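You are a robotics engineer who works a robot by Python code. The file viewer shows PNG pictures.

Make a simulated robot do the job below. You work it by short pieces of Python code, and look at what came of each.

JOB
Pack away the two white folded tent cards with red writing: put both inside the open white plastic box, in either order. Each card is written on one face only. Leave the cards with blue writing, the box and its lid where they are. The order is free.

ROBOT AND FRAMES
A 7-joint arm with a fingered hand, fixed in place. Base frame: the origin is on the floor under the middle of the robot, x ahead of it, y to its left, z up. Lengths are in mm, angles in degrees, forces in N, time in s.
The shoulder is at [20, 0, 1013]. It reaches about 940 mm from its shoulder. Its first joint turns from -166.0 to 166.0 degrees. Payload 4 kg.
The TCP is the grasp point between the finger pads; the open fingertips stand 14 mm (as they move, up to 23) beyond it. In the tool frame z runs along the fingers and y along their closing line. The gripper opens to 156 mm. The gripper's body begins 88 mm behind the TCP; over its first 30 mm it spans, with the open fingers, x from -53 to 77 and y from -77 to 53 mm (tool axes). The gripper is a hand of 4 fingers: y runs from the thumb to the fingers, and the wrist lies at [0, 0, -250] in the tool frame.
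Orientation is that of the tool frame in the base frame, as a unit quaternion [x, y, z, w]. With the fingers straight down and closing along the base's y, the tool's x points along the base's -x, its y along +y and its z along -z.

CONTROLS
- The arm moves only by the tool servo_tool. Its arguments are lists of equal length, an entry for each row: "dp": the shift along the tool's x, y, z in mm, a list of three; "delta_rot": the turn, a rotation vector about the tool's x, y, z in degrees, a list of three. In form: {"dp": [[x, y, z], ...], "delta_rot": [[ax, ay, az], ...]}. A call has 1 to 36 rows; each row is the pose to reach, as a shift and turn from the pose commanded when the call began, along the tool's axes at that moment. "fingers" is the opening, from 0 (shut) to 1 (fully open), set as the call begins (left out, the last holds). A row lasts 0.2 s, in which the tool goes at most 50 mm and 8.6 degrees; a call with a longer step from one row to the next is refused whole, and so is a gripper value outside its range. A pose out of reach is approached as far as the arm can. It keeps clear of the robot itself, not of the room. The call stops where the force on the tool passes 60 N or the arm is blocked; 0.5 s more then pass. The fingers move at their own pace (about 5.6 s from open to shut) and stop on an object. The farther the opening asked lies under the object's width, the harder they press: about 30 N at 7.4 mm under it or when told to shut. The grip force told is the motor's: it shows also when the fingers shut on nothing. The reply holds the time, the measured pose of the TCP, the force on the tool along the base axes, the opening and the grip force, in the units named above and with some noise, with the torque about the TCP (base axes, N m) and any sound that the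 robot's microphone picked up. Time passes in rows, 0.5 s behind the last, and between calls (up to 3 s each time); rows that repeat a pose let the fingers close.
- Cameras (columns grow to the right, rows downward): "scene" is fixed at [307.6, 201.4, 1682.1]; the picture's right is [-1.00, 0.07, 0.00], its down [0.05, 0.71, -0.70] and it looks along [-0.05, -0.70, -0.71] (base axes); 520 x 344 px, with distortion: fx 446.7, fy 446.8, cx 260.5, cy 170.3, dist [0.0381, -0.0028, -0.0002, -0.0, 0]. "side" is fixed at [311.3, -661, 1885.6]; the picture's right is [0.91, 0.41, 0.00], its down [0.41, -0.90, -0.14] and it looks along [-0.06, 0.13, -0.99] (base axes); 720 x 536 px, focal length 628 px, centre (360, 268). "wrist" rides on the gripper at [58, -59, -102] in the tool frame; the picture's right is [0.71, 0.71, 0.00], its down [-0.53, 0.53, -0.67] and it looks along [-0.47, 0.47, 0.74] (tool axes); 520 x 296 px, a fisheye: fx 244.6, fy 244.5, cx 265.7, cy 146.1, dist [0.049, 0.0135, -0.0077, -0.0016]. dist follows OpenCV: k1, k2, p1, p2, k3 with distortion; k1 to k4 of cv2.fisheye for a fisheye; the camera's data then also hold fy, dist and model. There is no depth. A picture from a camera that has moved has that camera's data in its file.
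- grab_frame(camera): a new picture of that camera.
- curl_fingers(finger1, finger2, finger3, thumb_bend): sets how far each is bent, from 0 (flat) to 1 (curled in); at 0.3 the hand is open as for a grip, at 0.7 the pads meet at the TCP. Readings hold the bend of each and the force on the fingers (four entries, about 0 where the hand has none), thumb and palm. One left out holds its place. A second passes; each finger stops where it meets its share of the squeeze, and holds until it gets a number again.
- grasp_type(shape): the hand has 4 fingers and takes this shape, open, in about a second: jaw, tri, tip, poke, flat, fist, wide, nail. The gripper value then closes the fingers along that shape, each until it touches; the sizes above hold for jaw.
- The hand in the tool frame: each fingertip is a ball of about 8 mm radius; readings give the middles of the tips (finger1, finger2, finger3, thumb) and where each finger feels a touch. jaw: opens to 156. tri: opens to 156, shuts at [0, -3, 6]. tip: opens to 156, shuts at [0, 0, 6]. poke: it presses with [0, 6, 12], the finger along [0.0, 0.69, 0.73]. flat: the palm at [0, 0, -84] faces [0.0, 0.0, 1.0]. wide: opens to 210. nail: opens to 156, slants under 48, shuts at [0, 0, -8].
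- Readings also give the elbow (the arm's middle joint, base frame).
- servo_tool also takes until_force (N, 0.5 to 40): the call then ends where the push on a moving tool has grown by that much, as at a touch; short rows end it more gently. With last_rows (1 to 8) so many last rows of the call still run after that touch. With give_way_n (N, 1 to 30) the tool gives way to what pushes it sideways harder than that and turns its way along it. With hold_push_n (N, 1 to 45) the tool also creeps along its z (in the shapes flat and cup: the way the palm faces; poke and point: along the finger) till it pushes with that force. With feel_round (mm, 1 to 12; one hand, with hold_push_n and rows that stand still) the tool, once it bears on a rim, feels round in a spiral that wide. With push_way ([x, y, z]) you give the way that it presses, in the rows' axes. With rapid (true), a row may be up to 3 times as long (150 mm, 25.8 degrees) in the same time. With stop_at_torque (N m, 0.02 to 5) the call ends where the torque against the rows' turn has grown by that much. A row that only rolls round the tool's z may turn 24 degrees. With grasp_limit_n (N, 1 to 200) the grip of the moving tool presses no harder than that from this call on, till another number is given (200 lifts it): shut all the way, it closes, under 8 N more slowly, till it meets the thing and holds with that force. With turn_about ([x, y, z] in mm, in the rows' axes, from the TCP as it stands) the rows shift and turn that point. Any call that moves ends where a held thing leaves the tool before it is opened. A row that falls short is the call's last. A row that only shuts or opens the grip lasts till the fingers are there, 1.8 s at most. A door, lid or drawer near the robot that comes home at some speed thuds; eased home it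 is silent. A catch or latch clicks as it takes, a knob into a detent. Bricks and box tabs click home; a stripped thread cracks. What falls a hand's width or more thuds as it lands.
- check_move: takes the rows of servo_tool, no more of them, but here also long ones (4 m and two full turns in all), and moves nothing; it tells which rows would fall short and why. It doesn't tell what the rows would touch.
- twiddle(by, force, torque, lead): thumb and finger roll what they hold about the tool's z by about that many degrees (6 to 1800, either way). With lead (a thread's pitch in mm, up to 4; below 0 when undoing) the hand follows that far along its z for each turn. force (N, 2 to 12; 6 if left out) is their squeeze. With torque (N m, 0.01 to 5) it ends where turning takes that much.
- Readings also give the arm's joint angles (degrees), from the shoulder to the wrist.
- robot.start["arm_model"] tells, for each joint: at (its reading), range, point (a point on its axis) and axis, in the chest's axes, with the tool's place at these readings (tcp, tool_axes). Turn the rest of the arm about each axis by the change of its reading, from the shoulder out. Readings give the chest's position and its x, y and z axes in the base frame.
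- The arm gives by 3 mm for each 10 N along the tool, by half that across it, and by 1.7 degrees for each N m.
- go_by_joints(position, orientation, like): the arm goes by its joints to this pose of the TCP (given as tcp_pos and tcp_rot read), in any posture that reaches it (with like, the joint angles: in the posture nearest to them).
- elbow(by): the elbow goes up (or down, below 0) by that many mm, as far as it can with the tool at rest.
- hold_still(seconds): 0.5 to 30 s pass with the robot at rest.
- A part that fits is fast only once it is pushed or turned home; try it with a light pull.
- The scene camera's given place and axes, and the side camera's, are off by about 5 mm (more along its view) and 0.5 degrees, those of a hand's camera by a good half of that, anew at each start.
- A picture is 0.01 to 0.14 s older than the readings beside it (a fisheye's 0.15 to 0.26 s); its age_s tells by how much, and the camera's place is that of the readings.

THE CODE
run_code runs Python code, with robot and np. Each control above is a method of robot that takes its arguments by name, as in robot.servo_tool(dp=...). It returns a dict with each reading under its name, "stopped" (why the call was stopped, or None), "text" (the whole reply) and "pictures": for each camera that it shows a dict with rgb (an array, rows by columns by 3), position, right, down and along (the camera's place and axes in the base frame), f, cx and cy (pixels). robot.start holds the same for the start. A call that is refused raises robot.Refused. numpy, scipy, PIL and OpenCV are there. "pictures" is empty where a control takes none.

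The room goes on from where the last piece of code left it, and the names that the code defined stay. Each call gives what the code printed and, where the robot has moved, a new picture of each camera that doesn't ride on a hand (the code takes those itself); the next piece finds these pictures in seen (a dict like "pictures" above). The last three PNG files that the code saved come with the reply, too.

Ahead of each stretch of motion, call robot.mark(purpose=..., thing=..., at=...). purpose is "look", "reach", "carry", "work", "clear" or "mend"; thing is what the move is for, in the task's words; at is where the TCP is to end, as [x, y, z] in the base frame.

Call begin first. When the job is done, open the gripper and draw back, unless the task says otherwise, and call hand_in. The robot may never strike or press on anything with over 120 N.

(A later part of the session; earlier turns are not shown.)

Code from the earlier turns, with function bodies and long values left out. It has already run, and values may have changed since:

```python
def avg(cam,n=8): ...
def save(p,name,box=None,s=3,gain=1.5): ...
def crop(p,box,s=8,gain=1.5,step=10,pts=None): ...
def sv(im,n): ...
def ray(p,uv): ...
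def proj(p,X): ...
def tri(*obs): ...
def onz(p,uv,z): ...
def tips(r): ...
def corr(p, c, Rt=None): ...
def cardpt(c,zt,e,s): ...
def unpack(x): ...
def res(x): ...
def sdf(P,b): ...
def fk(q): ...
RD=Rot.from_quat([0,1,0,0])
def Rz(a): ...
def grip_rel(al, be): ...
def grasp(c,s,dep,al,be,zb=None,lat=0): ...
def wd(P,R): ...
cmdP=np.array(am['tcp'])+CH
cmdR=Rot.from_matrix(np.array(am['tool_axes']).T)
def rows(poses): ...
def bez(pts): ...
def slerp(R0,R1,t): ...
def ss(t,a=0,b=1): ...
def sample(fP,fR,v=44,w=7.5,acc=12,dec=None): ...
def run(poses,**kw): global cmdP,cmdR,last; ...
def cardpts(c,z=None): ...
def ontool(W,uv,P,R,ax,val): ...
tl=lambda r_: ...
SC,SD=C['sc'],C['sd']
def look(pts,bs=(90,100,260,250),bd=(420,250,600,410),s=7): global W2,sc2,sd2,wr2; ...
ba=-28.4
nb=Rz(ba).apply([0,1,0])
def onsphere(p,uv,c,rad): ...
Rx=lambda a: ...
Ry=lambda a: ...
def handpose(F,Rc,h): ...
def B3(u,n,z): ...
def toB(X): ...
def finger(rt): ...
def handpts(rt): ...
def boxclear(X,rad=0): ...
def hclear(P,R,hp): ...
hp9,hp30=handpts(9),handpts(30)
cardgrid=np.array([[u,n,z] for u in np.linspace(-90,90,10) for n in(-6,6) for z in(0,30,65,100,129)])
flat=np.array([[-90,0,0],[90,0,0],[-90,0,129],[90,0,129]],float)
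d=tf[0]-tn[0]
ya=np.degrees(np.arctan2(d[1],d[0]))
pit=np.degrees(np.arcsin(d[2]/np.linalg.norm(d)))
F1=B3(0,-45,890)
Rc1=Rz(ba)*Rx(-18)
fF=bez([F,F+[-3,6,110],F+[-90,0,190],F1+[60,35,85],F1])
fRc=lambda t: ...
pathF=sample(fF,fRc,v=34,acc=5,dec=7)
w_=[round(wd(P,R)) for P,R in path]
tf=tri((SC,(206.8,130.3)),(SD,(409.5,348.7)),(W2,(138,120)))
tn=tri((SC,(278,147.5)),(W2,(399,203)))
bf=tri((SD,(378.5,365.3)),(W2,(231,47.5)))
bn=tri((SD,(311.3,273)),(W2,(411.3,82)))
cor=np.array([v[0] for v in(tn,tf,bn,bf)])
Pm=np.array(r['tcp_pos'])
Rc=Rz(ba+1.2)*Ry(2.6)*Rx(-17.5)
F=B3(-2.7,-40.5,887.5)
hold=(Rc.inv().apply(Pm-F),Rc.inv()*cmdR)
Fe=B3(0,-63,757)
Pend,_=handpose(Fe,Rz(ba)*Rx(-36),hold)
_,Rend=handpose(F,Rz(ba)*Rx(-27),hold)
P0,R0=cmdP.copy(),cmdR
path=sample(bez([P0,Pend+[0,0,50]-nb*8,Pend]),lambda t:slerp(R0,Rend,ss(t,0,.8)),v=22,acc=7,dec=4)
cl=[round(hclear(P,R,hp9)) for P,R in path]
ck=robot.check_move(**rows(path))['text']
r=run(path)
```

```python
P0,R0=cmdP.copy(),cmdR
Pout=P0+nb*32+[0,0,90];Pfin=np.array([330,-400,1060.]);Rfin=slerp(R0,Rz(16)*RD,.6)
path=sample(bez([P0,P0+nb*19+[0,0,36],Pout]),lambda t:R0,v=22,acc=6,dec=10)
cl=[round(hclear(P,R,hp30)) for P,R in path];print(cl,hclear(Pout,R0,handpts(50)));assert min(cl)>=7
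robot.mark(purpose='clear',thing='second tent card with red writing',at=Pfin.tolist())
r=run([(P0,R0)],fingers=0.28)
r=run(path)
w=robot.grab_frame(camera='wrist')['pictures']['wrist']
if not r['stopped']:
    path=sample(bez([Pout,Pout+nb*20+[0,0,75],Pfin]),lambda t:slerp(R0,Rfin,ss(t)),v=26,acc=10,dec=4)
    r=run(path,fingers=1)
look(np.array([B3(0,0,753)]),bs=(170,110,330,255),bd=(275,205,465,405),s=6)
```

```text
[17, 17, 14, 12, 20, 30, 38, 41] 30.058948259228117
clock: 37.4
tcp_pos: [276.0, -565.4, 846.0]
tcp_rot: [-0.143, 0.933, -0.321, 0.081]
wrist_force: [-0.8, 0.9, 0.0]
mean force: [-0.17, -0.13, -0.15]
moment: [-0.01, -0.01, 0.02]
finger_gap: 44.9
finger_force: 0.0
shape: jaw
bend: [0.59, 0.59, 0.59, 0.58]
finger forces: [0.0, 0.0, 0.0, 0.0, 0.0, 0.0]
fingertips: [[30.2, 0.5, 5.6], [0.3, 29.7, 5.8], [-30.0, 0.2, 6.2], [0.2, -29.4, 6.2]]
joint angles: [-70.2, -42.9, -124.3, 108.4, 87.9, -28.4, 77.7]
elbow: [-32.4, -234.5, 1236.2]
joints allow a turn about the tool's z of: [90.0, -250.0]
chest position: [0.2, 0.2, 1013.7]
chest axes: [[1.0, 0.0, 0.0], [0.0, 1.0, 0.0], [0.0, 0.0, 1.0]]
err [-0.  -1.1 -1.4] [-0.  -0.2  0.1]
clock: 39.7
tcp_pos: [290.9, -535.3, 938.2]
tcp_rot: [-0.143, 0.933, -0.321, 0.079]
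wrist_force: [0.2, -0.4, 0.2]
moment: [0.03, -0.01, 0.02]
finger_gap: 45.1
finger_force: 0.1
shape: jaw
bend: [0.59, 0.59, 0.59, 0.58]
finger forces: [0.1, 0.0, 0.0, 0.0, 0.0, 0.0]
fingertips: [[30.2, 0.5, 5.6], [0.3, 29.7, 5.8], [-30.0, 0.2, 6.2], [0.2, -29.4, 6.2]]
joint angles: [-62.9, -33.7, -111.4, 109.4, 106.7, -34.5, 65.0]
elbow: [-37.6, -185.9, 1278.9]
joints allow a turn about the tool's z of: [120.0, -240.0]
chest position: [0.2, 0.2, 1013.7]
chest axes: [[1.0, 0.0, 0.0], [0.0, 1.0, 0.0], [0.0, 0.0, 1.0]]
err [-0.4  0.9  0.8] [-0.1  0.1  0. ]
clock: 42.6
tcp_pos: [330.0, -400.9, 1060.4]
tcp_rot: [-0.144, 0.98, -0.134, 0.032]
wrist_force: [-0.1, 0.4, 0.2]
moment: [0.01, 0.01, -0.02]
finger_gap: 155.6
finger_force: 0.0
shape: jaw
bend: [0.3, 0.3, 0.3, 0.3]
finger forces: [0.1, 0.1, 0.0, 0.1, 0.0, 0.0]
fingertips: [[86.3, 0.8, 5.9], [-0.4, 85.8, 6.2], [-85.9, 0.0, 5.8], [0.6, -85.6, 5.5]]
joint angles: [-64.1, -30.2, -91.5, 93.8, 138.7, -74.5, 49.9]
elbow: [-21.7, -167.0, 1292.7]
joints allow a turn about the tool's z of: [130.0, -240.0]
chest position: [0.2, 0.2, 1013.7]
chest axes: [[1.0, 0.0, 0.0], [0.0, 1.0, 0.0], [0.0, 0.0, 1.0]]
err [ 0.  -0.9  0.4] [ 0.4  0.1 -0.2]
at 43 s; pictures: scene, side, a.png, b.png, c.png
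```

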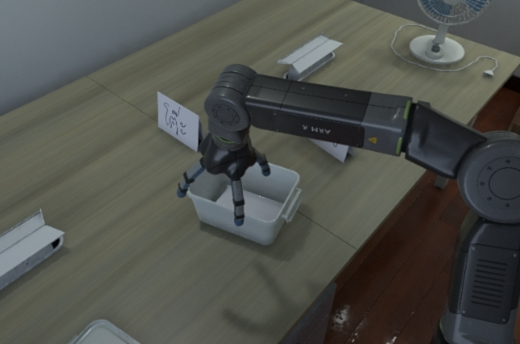

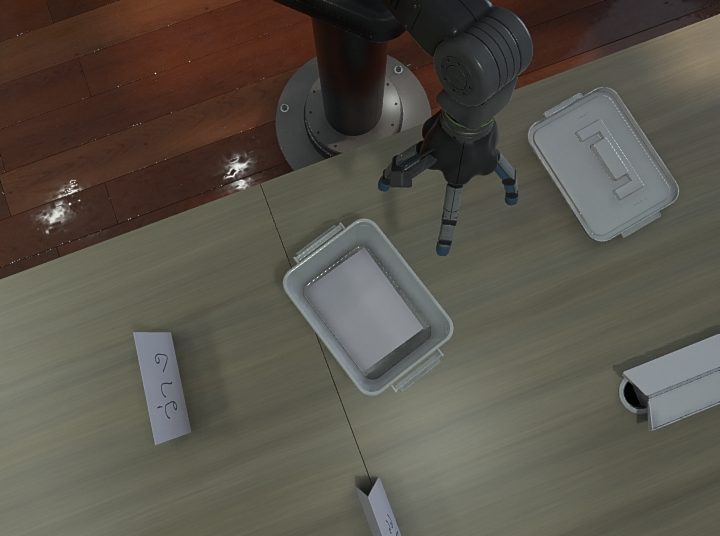

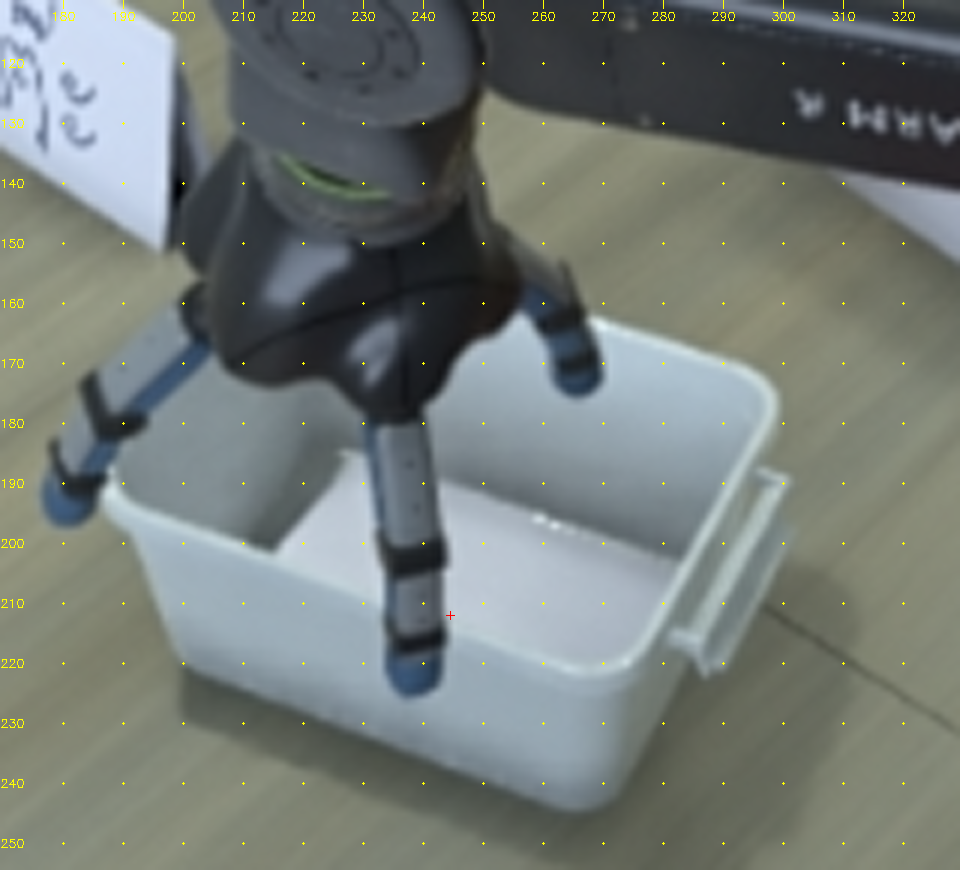

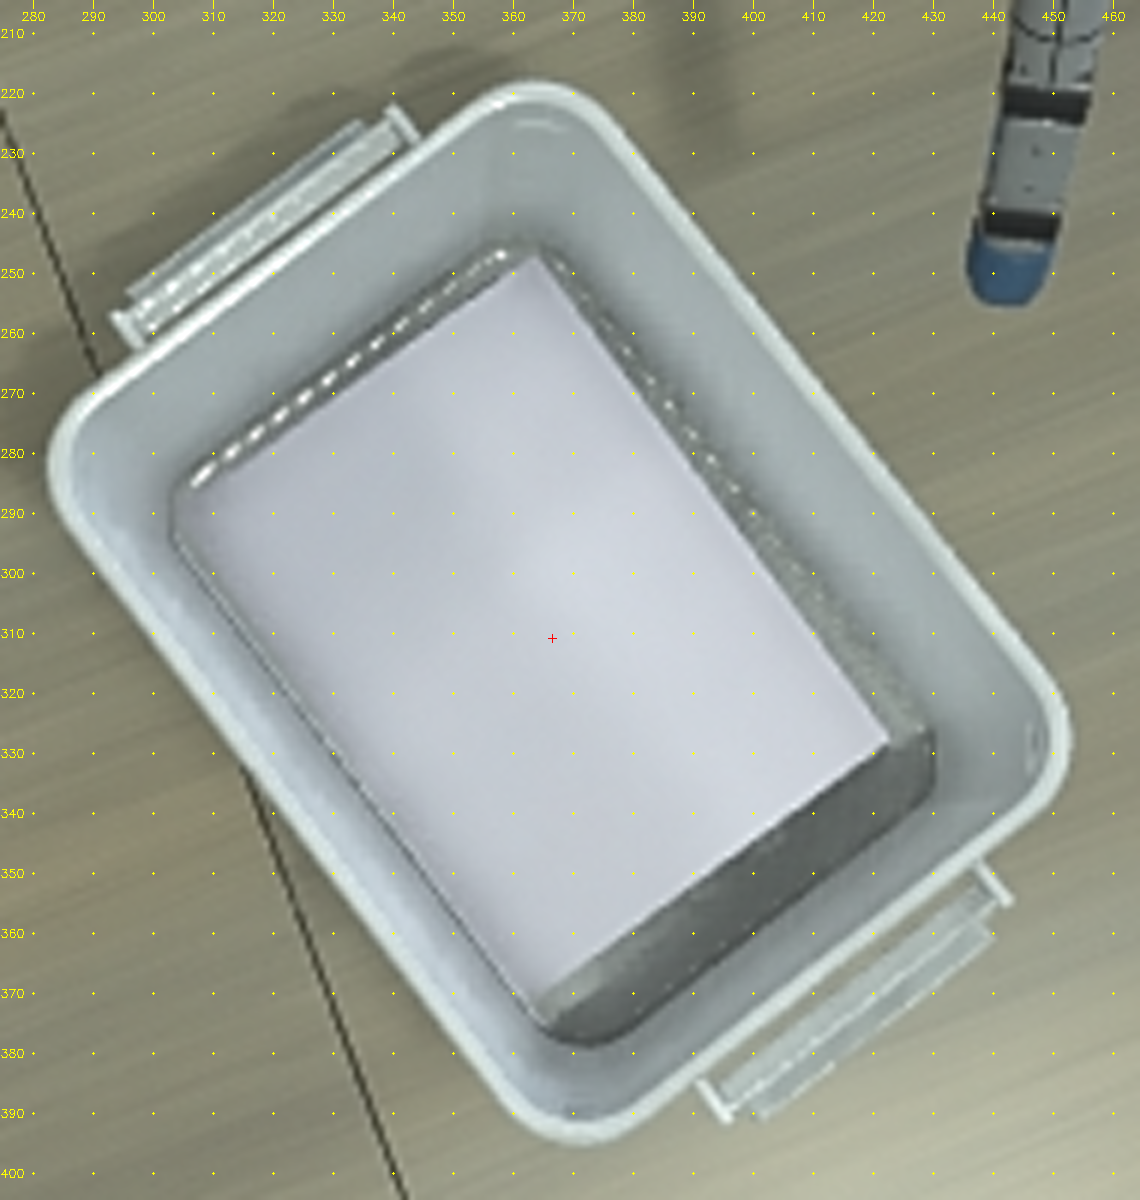

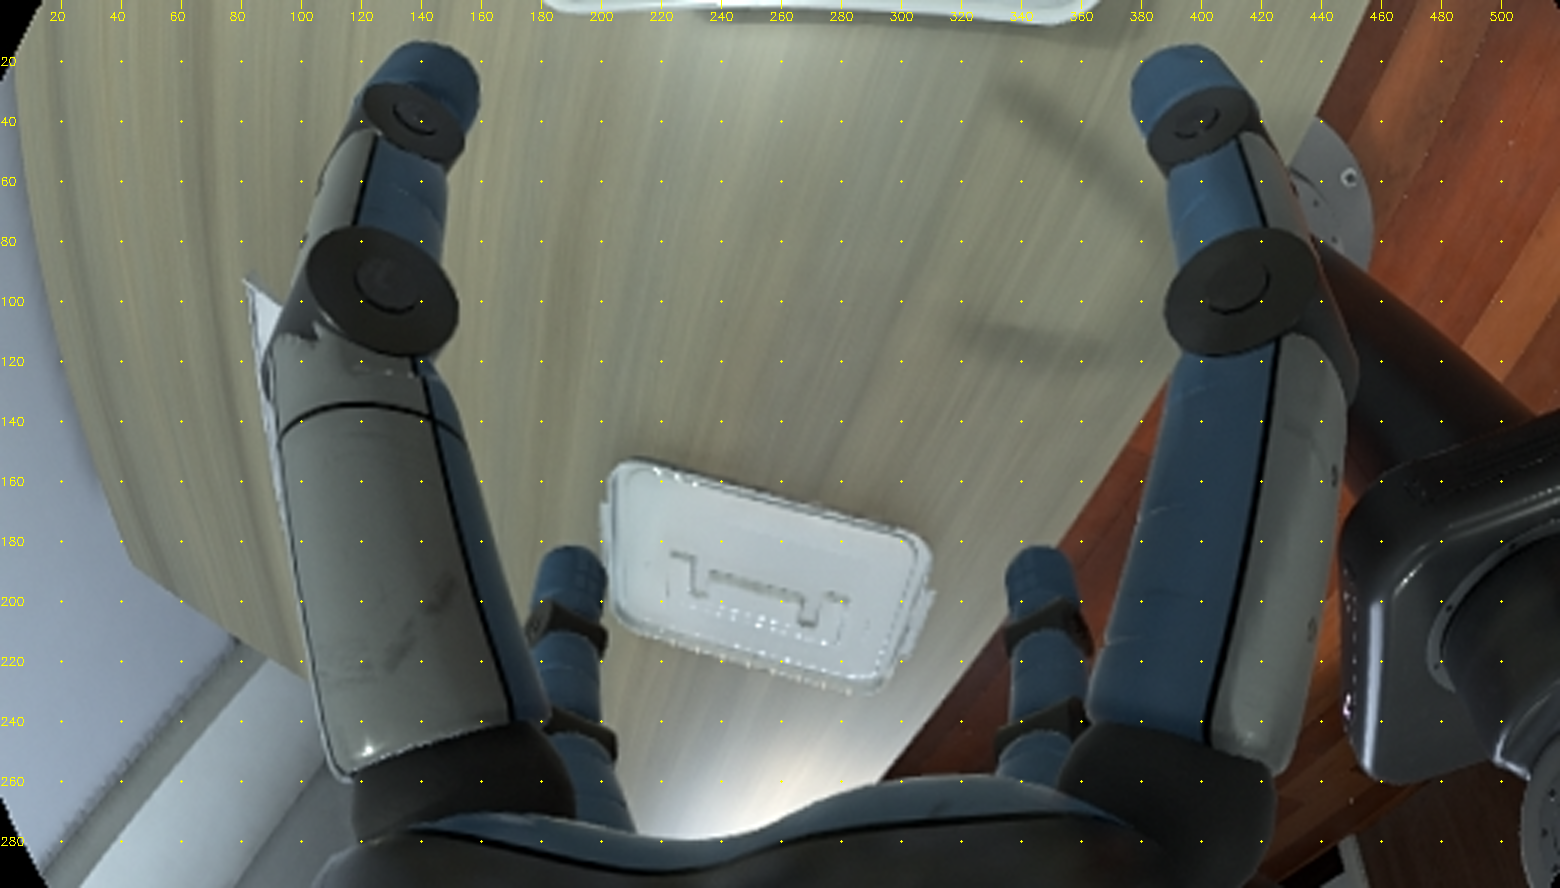

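Request:
hand_in()

```text
Handed in.
```

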